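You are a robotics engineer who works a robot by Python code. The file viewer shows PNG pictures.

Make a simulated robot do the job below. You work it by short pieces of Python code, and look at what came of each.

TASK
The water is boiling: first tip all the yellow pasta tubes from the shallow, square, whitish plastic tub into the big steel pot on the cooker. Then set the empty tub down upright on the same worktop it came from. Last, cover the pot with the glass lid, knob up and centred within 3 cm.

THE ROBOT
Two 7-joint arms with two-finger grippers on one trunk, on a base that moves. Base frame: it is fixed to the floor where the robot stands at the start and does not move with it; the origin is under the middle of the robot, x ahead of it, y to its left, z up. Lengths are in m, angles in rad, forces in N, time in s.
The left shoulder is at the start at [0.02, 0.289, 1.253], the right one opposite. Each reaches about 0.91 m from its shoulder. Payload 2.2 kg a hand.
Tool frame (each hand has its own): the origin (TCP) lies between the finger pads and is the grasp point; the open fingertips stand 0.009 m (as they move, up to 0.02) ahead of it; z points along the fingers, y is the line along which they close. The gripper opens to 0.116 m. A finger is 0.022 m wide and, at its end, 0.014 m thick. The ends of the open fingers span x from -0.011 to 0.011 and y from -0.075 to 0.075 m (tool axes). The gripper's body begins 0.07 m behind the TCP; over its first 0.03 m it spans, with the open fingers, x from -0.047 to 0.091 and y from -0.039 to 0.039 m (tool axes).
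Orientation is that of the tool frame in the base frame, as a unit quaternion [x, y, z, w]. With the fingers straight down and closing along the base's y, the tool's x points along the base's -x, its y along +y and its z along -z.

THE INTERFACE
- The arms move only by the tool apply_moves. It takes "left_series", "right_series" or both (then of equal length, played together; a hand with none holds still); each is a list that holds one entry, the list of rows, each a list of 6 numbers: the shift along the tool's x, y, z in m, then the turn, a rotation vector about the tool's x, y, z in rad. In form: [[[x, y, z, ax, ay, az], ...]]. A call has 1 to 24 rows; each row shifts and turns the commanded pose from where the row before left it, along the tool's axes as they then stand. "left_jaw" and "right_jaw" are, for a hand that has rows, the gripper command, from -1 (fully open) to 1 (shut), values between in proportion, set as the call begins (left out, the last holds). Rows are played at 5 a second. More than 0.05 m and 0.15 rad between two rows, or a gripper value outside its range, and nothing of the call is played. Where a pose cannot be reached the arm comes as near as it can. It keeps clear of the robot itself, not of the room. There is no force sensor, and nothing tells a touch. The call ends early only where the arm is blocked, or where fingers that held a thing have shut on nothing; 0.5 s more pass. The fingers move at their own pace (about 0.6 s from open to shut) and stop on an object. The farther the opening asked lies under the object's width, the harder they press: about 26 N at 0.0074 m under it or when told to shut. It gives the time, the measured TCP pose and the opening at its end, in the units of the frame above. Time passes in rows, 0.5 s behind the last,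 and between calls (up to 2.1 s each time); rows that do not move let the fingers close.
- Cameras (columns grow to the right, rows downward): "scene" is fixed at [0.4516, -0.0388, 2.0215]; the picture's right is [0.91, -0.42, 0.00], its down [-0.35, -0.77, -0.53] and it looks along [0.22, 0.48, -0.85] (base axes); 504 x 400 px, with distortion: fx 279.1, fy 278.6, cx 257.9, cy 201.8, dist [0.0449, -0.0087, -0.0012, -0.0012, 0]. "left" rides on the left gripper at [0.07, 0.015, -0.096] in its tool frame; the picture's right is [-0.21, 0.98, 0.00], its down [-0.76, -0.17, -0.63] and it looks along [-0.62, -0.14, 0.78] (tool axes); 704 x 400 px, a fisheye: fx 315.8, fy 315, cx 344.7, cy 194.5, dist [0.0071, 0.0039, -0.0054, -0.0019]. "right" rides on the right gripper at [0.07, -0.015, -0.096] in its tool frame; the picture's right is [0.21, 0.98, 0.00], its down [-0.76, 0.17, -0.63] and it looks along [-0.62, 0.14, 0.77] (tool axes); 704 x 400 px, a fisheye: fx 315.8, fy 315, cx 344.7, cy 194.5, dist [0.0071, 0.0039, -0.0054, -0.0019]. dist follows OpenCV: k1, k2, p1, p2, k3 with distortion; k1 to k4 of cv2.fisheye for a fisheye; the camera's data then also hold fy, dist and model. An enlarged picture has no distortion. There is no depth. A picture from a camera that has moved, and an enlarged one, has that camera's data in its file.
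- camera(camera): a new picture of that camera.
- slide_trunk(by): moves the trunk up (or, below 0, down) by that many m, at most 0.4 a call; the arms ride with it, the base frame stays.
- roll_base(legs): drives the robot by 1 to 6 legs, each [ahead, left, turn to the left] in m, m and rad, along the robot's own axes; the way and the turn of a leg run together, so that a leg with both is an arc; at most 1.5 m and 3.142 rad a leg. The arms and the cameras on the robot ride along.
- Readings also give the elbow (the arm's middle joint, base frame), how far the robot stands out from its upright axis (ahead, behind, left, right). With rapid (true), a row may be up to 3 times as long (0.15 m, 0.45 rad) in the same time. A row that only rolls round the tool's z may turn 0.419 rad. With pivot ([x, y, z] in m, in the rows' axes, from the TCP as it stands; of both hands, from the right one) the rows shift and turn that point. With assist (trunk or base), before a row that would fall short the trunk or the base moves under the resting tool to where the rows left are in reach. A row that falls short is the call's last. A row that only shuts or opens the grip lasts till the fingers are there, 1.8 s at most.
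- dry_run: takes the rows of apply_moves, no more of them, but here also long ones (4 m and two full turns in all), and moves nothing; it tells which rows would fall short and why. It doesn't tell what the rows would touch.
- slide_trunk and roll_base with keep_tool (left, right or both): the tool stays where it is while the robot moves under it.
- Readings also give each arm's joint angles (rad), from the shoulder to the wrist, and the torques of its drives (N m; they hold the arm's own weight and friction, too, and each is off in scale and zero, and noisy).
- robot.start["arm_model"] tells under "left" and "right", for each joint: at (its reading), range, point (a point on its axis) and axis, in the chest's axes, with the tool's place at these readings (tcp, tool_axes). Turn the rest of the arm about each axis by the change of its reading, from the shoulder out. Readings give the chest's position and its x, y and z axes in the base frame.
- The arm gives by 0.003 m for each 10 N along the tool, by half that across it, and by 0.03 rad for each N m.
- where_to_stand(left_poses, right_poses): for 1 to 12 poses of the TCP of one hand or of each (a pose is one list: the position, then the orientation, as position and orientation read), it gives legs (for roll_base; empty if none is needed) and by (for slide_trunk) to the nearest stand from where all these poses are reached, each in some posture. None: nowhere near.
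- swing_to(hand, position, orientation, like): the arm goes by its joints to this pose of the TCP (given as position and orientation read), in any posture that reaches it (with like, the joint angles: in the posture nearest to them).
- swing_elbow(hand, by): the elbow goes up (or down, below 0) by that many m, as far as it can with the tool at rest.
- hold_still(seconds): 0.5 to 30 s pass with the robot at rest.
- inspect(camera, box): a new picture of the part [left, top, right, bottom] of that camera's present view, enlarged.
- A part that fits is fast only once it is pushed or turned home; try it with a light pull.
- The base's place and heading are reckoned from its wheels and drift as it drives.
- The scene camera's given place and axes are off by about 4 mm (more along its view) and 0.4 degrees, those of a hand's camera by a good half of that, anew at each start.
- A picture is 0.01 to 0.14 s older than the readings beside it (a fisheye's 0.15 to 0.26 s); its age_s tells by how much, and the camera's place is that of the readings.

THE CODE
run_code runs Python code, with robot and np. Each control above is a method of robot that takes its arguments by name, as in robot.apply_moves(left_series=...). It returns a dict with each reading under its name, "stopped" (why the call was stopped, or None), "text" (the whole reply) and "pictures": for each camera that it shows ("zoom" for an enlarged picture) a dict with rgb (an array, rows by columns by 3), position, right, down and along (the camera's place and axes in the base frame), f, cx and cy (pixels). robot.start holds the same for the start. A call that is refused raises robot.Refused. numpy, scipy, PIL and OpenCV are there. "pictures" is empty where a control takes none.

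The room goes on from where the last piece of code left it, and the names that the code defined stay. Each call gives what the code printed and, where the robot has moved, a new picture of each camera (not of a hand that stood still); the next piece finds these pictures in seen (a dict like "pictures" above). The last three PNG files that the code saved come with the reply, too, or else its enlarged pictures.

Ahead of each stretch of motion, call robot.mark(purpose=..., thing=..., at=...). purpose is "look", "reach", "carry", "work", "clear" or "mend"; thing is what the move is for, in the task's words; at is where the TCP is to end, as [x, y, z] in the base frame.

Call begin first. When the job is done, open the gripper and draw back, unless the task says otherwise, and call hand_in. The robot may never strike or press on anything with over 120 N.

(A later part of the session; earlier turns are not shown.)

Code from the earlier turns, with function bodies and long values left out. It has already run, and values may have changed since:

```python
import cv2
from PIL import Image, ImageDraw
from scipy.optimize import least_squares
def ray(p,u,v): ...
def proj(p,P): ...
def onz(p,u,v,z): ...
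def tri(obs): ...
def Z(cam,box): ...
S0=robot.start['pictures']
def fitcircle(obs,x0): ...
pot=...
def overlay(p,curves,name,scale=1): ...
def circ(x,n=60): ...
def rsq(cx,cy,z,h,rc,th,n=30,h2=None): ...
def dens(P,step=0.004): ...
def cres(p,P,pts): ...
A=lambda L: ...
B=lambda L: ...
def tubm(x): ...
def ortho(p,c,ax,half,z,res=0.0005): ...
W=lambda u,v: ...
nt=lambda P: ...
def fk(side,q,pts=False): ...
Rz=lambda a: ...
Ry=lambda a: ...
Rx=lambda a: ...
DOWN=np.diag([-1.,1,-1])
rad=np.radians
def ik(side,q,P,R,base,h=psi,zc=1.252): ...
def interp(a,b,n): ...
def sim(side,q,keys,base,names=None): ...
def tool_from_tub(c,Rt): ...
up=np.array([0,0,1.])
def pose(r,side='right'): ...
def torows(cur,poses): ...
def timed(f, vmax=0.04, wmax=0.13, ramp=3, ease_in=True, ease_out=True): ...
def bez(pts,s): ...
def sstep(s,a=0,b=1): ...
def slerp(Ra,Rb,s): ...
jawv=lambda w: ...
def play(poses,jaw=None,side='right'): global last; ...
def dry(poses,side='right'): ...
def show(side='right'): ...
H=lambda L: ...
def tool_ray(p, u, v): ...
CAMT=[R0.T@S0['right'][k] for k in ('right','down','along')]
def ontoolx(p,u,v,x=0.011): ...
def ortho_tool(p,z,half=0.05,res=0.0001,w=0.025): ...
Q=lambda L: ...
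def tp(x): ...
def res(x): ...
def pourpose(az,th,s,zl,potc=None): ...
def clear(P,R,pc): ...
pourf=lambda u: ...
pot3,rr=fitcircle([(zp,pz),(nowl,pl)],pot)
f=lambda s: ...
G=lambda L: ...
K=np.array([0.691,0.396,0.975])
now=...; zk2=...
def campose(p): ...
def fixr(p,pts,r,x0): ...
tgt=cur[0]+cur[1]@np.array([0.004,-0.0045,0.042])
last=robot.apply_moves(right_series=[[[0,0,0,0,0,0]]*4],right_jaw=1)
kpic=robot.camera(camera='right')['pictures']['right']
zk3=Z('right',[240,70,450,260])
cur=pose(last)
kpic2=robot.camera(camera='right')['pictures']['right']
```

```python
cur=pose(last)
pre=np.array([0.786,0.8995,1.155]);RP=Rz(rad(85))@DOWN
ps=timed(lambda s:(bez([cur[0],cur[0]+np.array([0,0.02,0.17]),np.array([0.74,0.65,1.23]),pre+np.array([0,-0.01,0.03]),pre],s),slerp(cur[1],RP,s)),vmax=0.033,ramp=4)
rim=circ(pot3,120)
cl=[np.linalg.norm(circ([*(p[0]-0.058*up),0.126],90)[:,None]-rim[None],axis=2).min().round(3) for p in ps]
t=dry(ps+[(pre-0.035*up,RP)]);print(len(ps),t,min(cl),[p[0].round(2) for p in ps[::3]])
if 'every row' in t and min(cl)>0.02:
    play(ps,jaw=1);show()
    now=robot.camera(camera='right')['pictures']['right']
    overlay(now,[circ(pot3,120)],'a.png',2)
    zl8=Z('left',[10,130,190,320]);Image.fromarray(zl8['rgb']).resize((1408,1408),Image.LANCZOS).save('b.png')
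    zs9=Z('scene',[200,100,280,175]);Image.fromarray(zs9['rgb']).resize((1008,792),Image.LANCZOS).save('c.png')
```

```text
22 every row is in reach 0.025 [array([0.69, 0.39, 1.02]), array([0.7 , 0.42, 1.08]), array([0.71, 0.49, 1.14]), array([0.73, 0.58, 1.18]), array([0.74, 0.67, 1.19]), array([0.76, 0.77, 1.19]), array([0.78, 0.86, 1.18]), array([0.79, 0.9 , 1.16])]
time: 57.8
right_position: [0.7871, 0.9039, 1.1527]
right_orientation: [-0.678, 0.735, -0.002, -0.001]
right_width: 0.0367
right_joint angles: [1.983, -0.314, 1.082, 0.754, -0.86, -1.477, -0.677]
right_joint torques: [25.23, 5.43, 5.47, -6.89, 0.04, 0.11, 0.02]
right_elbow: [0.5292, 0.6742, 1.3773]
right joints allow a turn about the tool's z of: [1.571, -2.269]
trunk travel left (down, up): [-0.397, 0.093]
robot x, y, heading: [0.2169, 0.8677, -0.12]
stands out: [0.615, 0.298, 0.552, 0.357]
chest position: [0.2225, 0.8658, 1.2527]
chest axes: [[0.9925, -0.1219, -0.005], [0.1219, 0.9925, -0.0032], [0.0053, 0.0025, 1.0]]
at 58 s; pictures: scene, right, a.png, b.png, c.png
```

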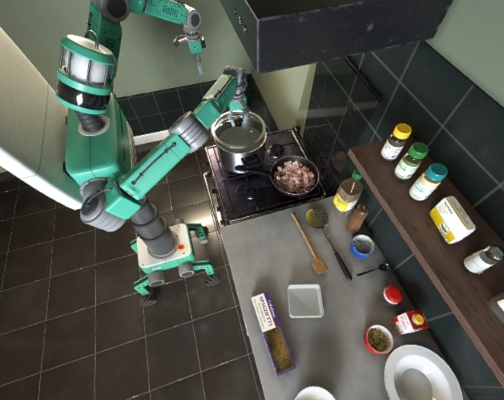

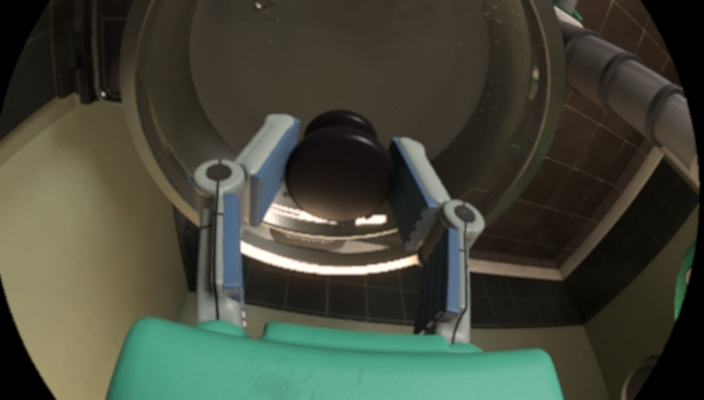

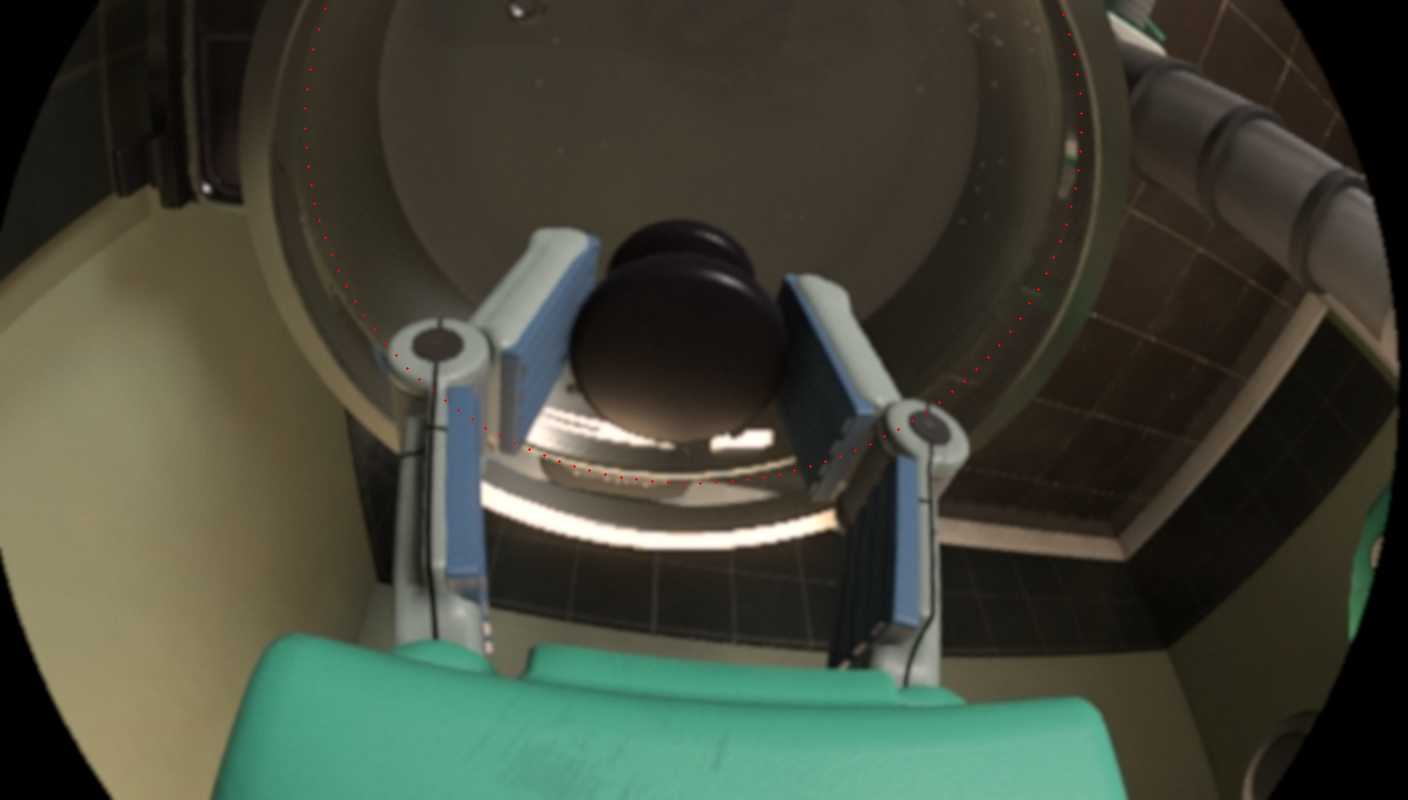

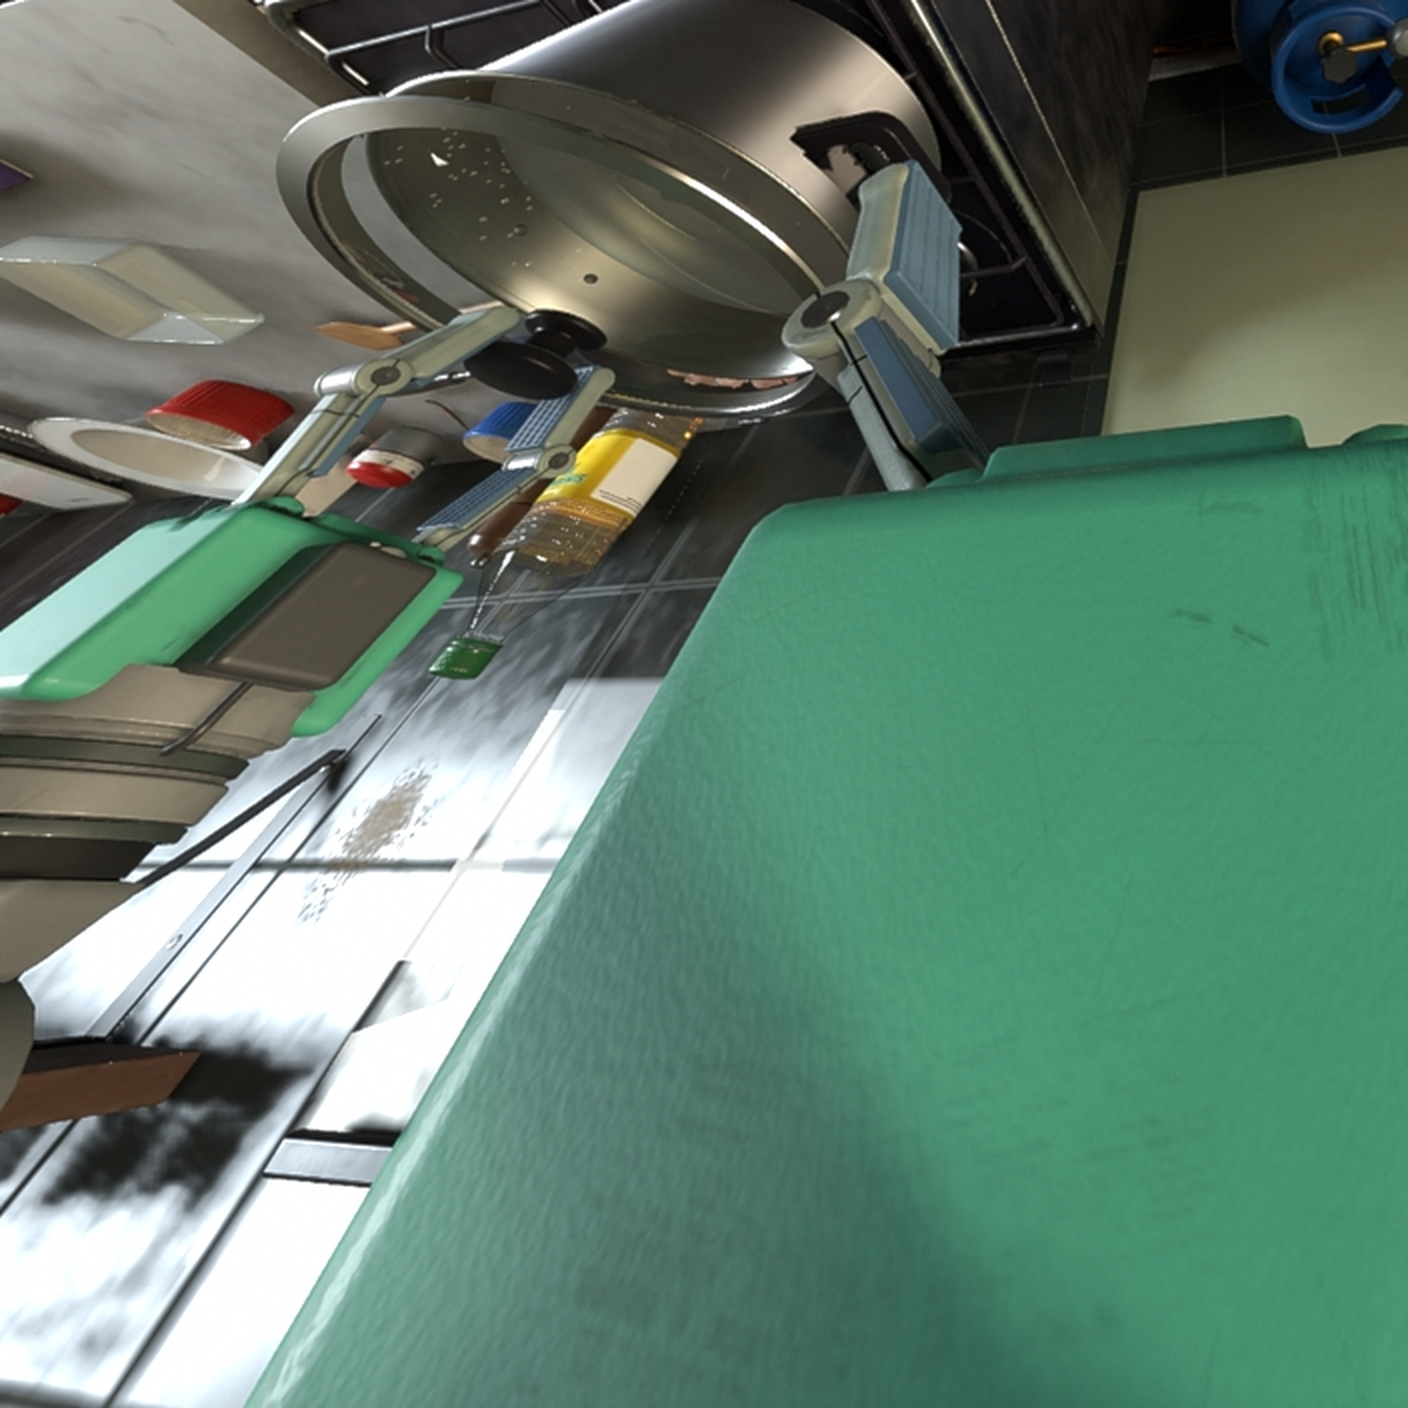

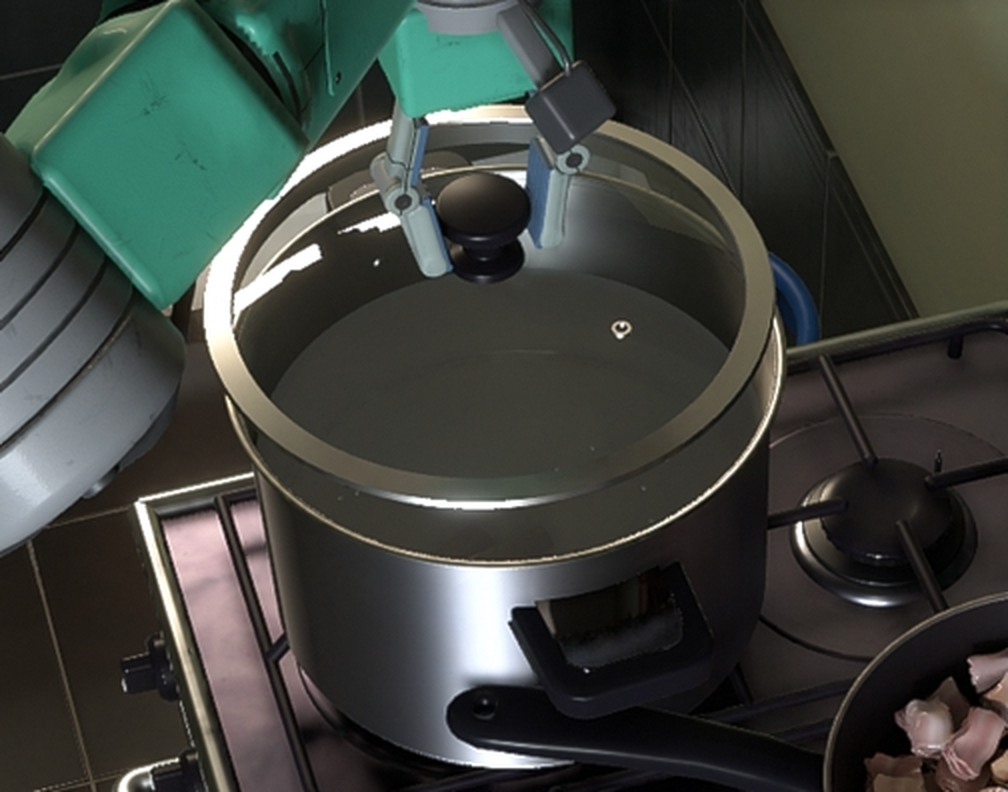

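```python
zl9=Z('left',[15,135,150,275]);Image.fromarray(zl9['rgb']).resize((1408,1408),Image.LANCZOS).save('a.png')
ls=H([(203,310),(776,300),(490,104),(480,510),(285,444),(690,447),(690,165),(330,140),(380,494),(600,492)])
psn=H([(787,358),(505,568),(300,505),(700,504),(400,553),(600,555),(232,415),(520,165)])
ll=H([(275,168),(380,96),(500,110),(650,158),(780,235),(330,262),(400,318),(305,114)])
pll=H([(388,94),(480,71),(600,90),(720,140),(810,205),(368,155),(420,235),(500,297)])
a,ra=fitcircle([(zs9,ls),(zl8,ll)],[0.78,0.9,1.1,0.125]);b,rb=fitcircle([(zs9,psn),(zl8,pll)],[0.78,0.9,1.07,0.125])
print(a,ra,'\n',b,rb,'\n',b-a)
l_=fixr(now,H([(241,145),(1130,150),(680,550),(264,0),(1105,0),(290,340),(1050,372),(800,537),(540,525)]),0.1256,[0.78,0.9,1.1])
p_=fixr(now,H([(300,215),(335,303),(535,453),(660,482),(790,463),(1025,290),(1064,150),(1050,20)]),0.1256,[0.78,0.9,1.07]);print(p_-l_)
overlay(zs9,[circ(a,120),circ(b,120)],'b.png',2)
```

```text
[0.7832 0.8969 1.0958 0.1258] [ 2.4 -0.9  0.1  1.4 -1.9  0.4 -4.1  2.   0.3  1.2 -0.7 -1.9 -1.9  1.3
  4.7  2.1  3.5 -2.1] 
 [0.7873 0.8927 1.0613 0.1255] [-0.3  0.9  0.7 -1.4  0.1  0.9  2.4  0.6 -1.3 -1.9 -1.1  0.1  0.9 -0.2
 -0.1  0.5] 
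 [ 0.0041 -0.0042 -0.0345 -0.0002]
[0.7904 0.9021 1.1059] tool [ 0.0014 -0.0018  0.0479] 2.0
[0.7945 0.8988 1.0736] tool [ 0.0041 -0.0061  0.0802] 2.0
[ 0.0041 -0.0032 -0.0322]
at 58 s; pictures: a.png, b.png
```

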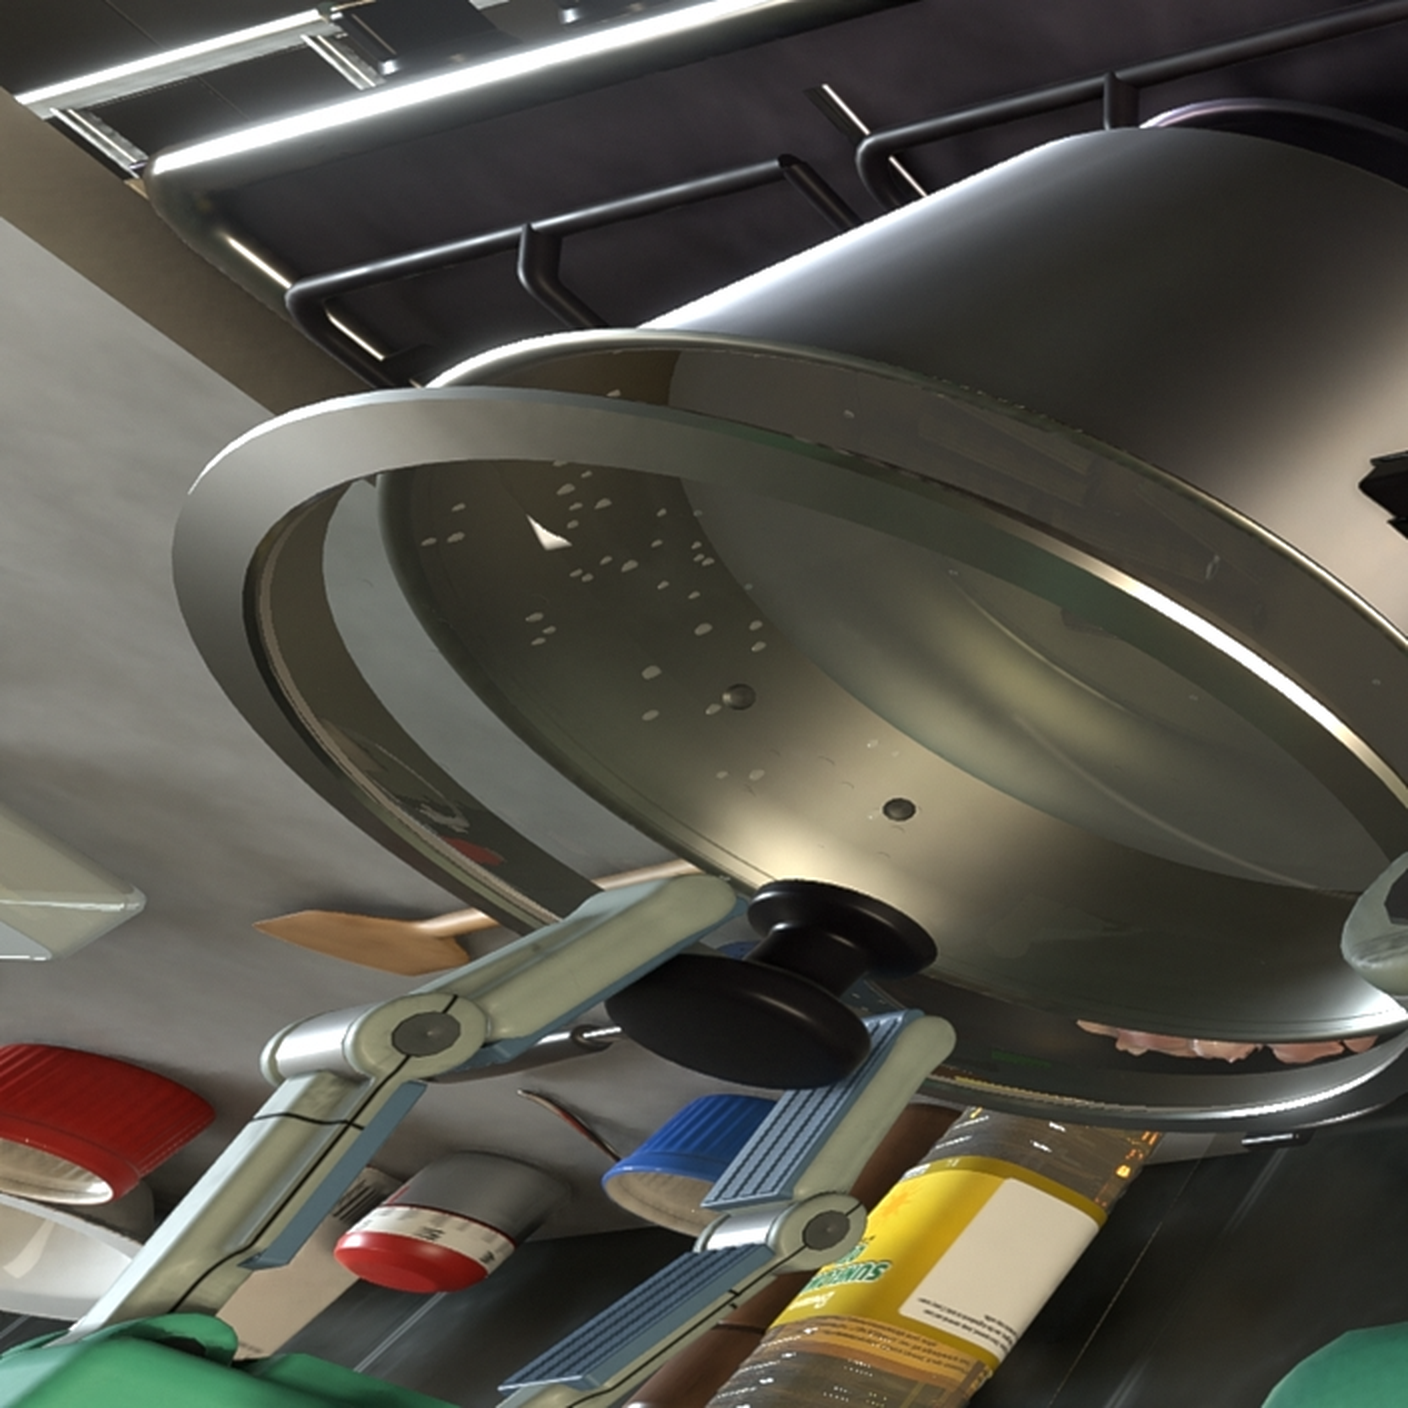

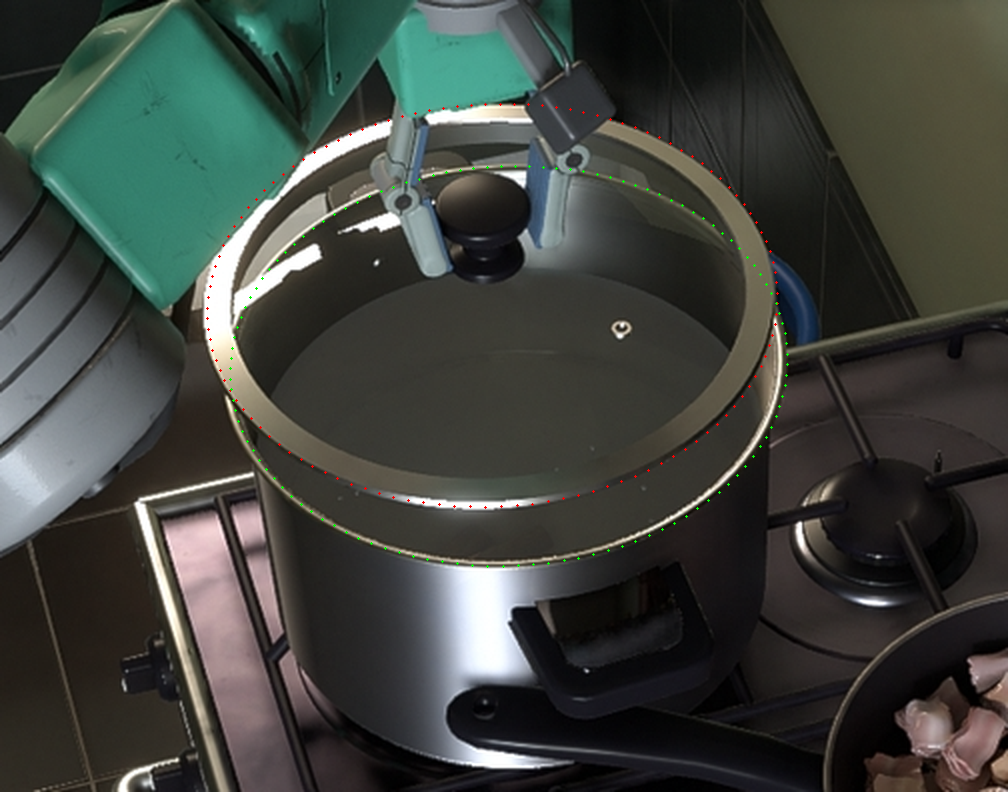

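```python
zz=[Z('right',[185,0,495,150]) for i in range(3)]
im=np.mean([z['rgb'].astype(float) for z in zz],0)
g_=cv2.GaussianBlur(im,(0,0),1.2);bg=cv2.GaussianBlur(im,(0,0),30)
Image.fromarray(np.hstack([im,np.clip((g_-bg)*14+110,0,255)]).astype(np.uint8)).save('a.png')
cur=pose(last);tgt=cur[0]+np.array([0.0042,-0.0038,-0.031])
robot.mark(purpose='carry',thing='glass lid, onto the steel pot',at=[float(v) for v in tgt])
play(timed(lambda s:(bez([cur[0],tgt+0.024*up,tgt+0.016*up,tgt],s),cur[1]),vmax=0.008,ramp=2),jaw=1);show();print(tgt)
zl10=Z('left',[15,135,150,275]);Image.fromarray(zl10['rgb']).save('b.png')
zs10=Z('scene',[200,100,280,175]);Image.fromarray(zs10['rgb']).resize((1008,792),Image.LANCZOS).save('c.png')
```

```text
time: 59.3
right_position: [0.7904, 0.8999, 1.1237]
right_orientation: [-0.678, 0.735, -0.002, -0.001]
right_width: 0.0367
right_joint angles: [1.948, -0.305, 1.051, 0.784, -0.871, -1.422, -0.674]
right_joint torques: [23.38, 3.21, 4.88, -6.34, 0.03, 0.03, -0.14]
right_elbow: [0.5361, 0.6697, 1.3658]
right joints allow a turn about the tool's z of: [1.92, -2.269]
trunk travel left (down, up): [-0.397, 0.093]
robot x, y, heading: [0.2169, 0.8677, -0.12]
stands out: [0.619, 0.298, 0.552, 0.357]
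chest position: [0.2223, 0.8655, 1.2527]
chest axes: [[0.9925, -0.1219, -0.0049], [0.1219, 0.9925, -0.0029], [0.0052, 0.0023, 1.0]]
[0.7913 0.9001 1.1217]
at 59 s; pictures: scene, right, a.png, b.png, c.png
```

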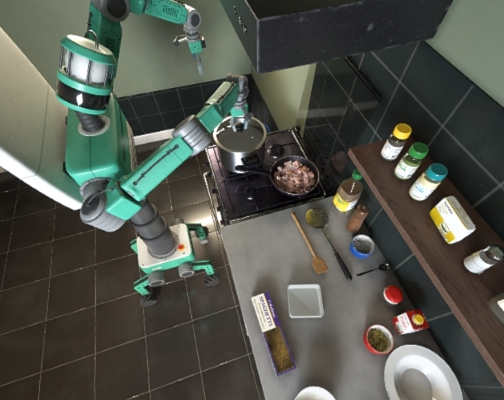

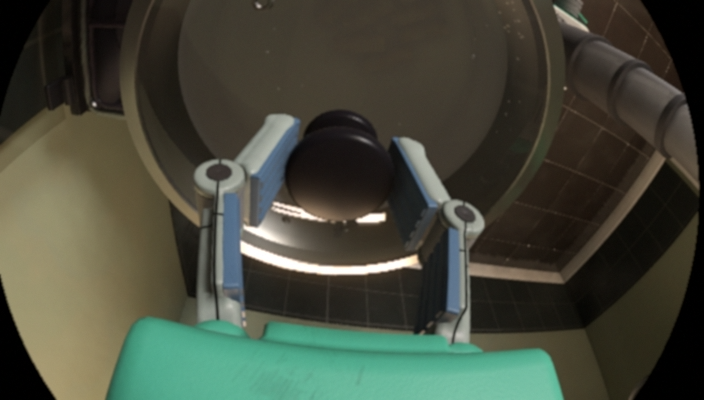

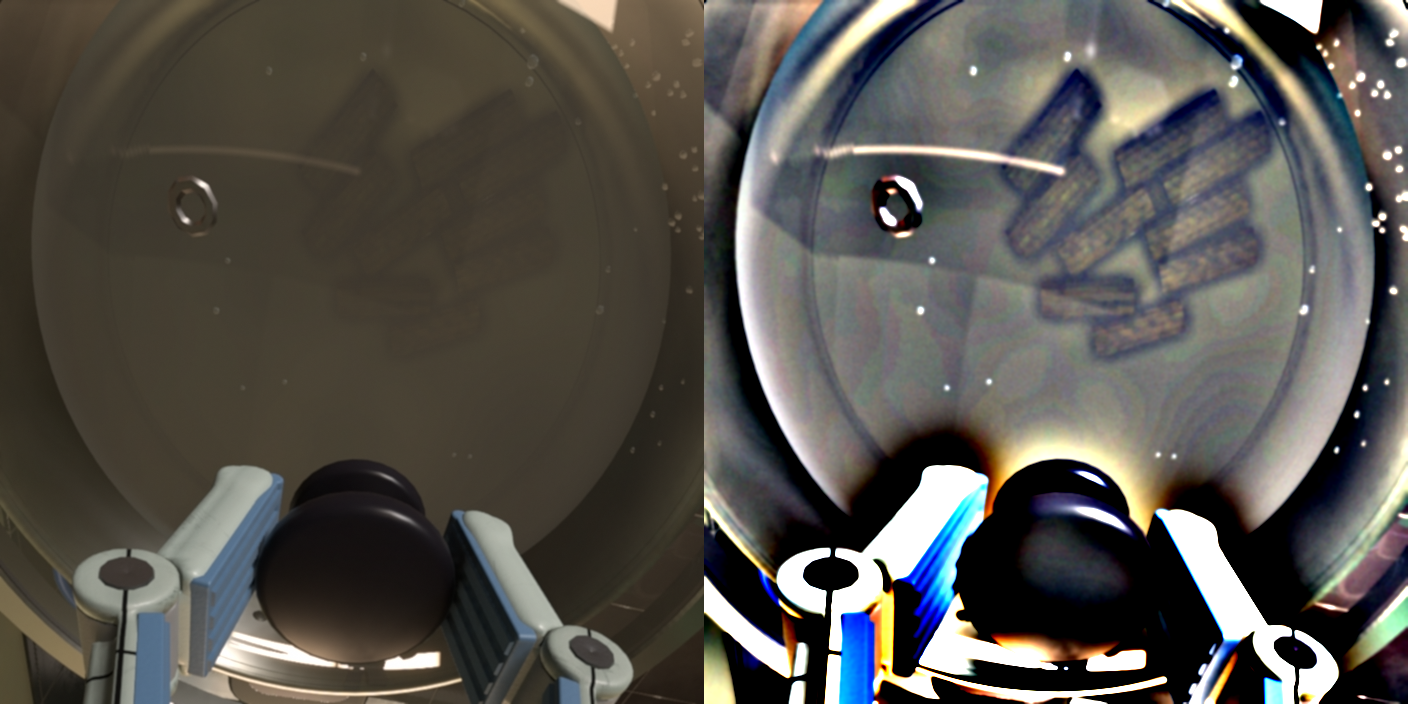

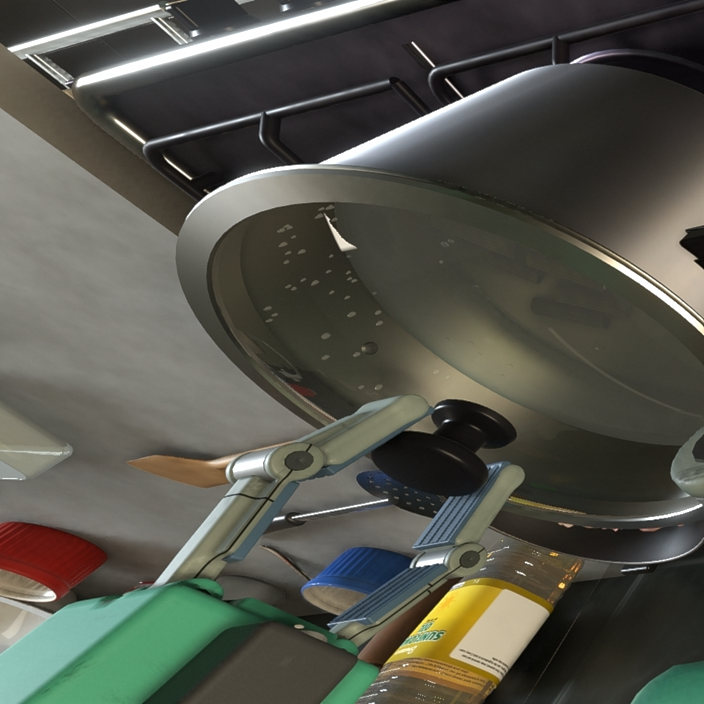

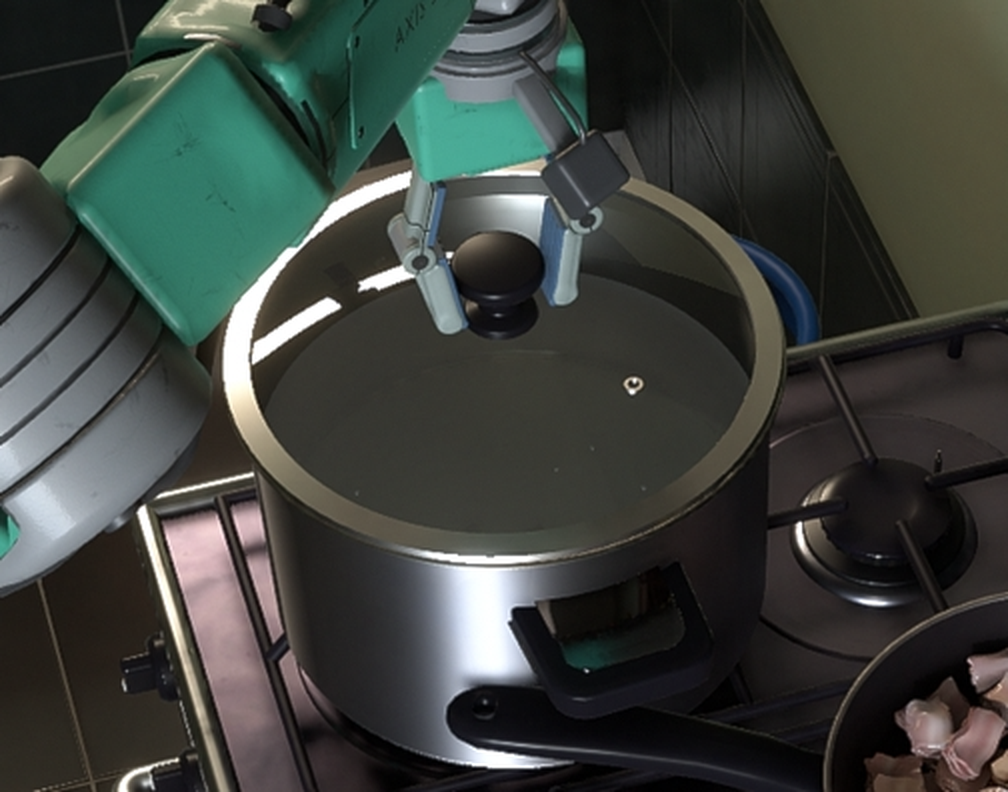

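```python
cur=pose(last);end=np.array([0.56,0.70,1.24])
robot.mark(purpose='clear',thing='glass lid',at=[float(v) for v in end])
last=robot.apply_moves(right_series=[[[0,0,0,0,0,0]]],right_jaw=jawv(0.085));print(last['right_width'],last['stopped'])
if last['right_width']>0.06:
    cur=pose(last)
    ps=timed(lambda s:(bez([cur[0],cur[0]+np.array([-0.005,-0.005,0.08]),cur[0]+np.array([-0.06,-0.05,0.115]),end],s),cur[1]),vmax=0.04)
    t=dry(ps);print(t)
    if 'every row' in t: play(ps);show()
zs11=Z('scene',[200,105,280,180]);overlay(zs11,[circ(pot,90)],'a.png',2)
zl11=Z('left',[25,70,215,300]);Image.fromarray(zl11['rgb']).save('b.png')
fin=robot.camera(camera='scene')['pictures']['scene']
Image.fromarray(np.hstack([S0['scene']['rgb'][90:,190:],fin['rgb'][90:,190:]])).resize((314*2*2+314,775),Image.LANCZOS).save('c.png')
```

```text
0.0837 None
every row is in reach
time: 64.3
right_position: [0.56, 0.7008, 1.2372]
right_orientation: [-0.677, 0.736, -0.002, -0.002]
right_width: 0.0837
right_joint angles: [2.484, 0.475, 1.134, 2.032, -0.824, -1.321, -0.337]
right_joint torques: [14.08, -1.66, 6.17, -6.4, 0.06, 0.06, -0.07]
right_elbow: [0.3988, 0.4068, 1.5115]
right joints allow a turn about the tool's z of: [4.014, -2.967]
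trunk travel left (down, up): [-0.397, 0.093]
robot x, y, heading: [0.2169, 0.8677, -0.12]
stands out: [0.523, 0.299, 0.552, 0.503]
chest position: [0.2203, 0.8646, 1.2516]
chest axes: [[0.9925, -0.122, -0.0035], [0.122, 0.9925, -0.0009], [0.0036, 0.0004, 1.0]]
at 64 s; pictures: scene, right, a.png, b.png, c.png
```

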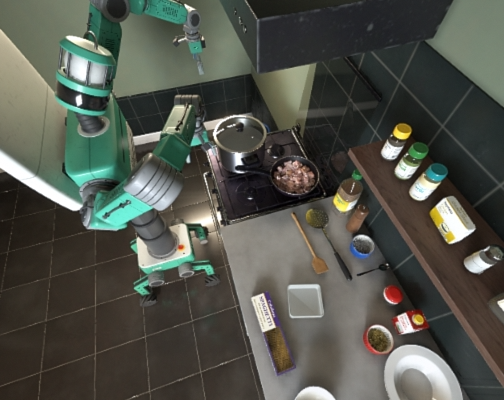

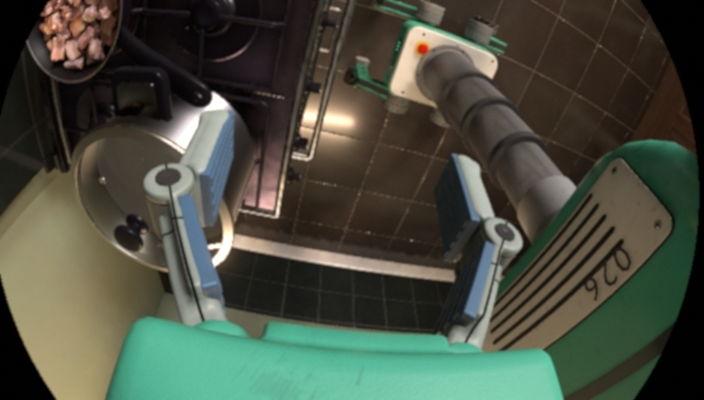

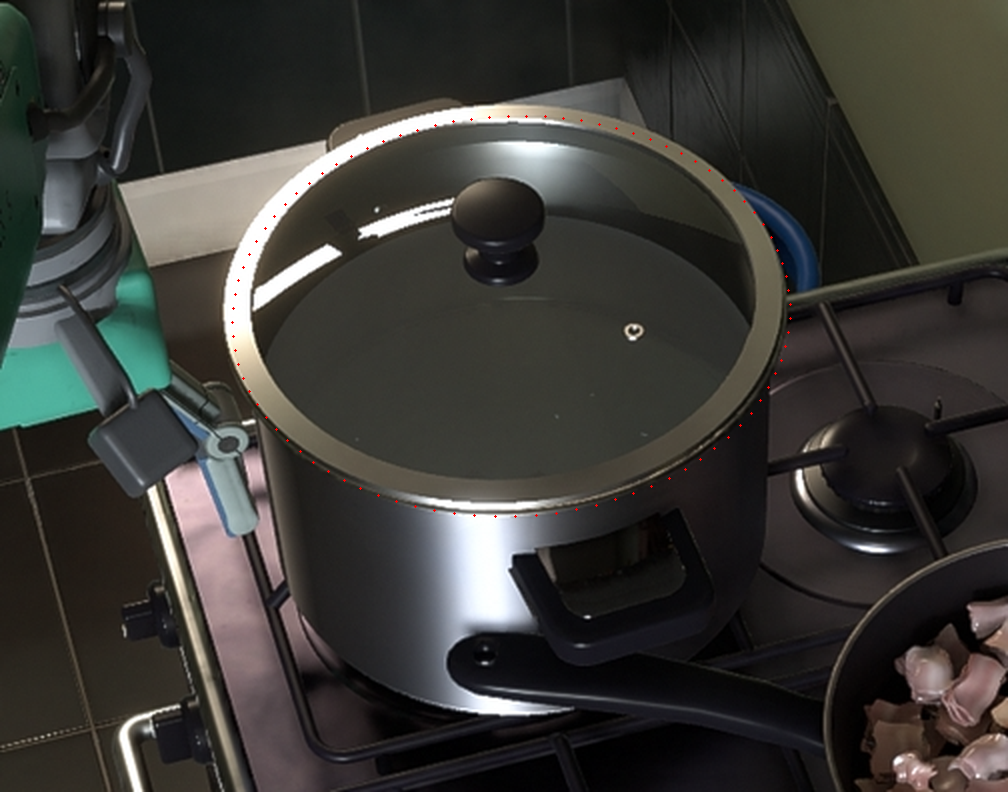

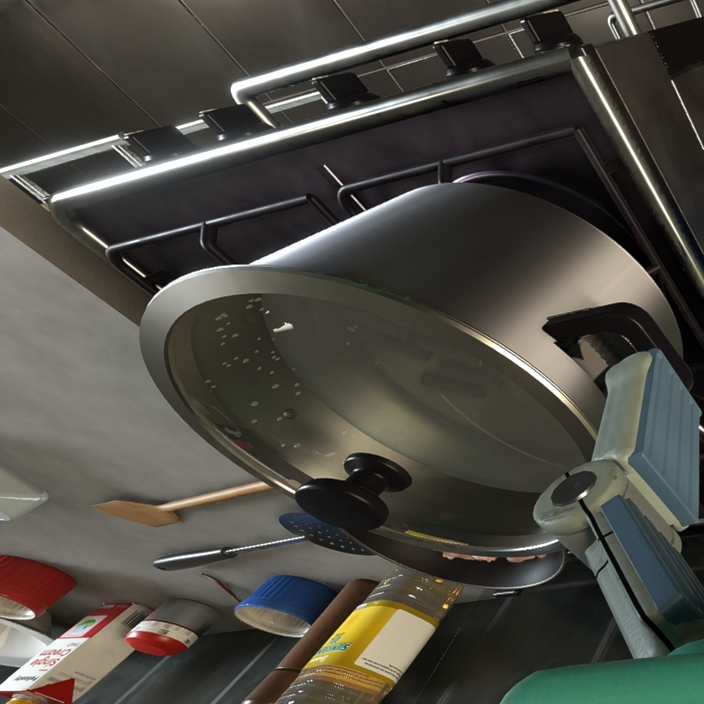

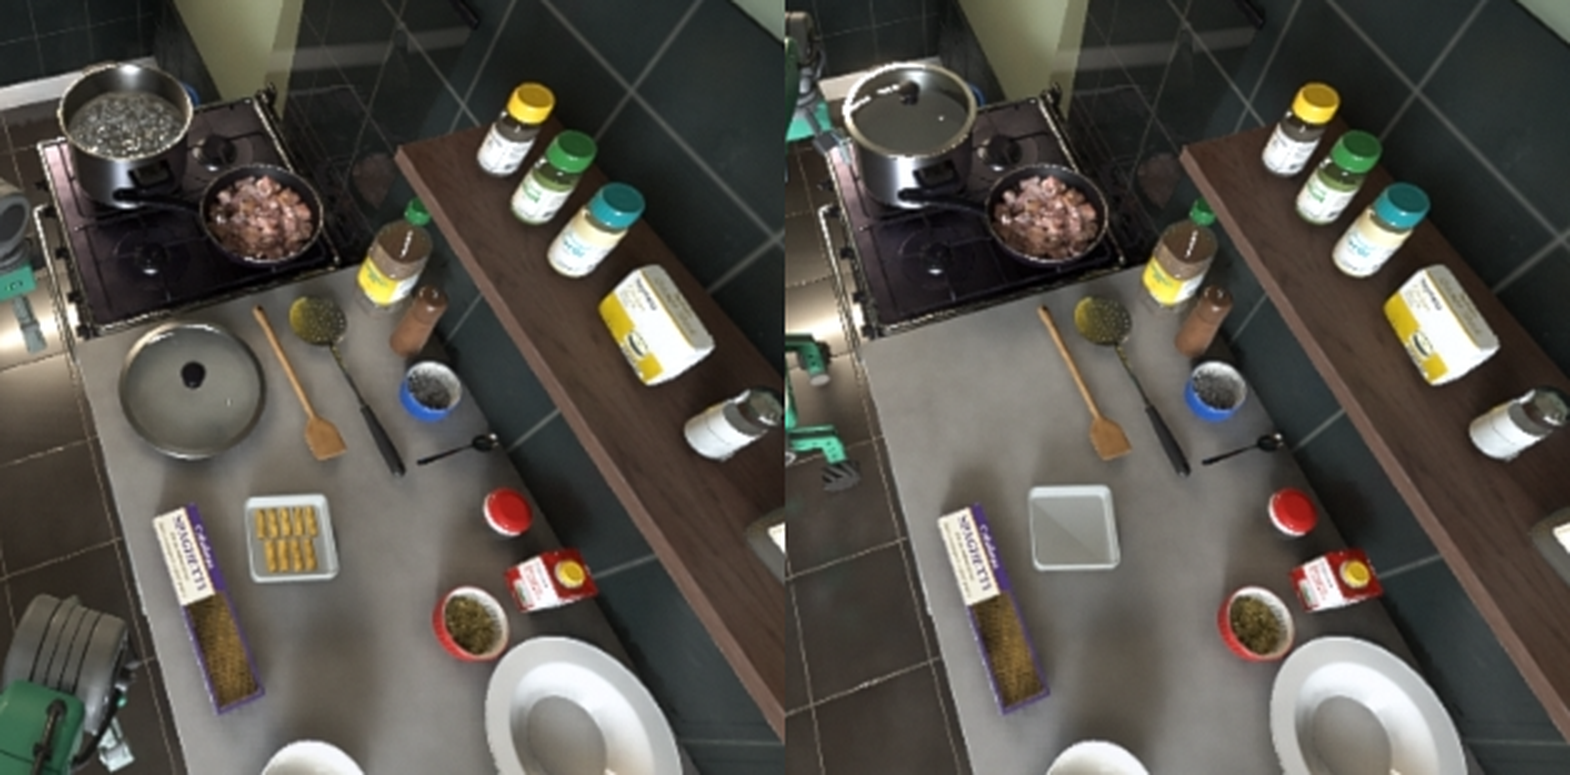

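Request:
hand_in()

```text
Handed in.
```

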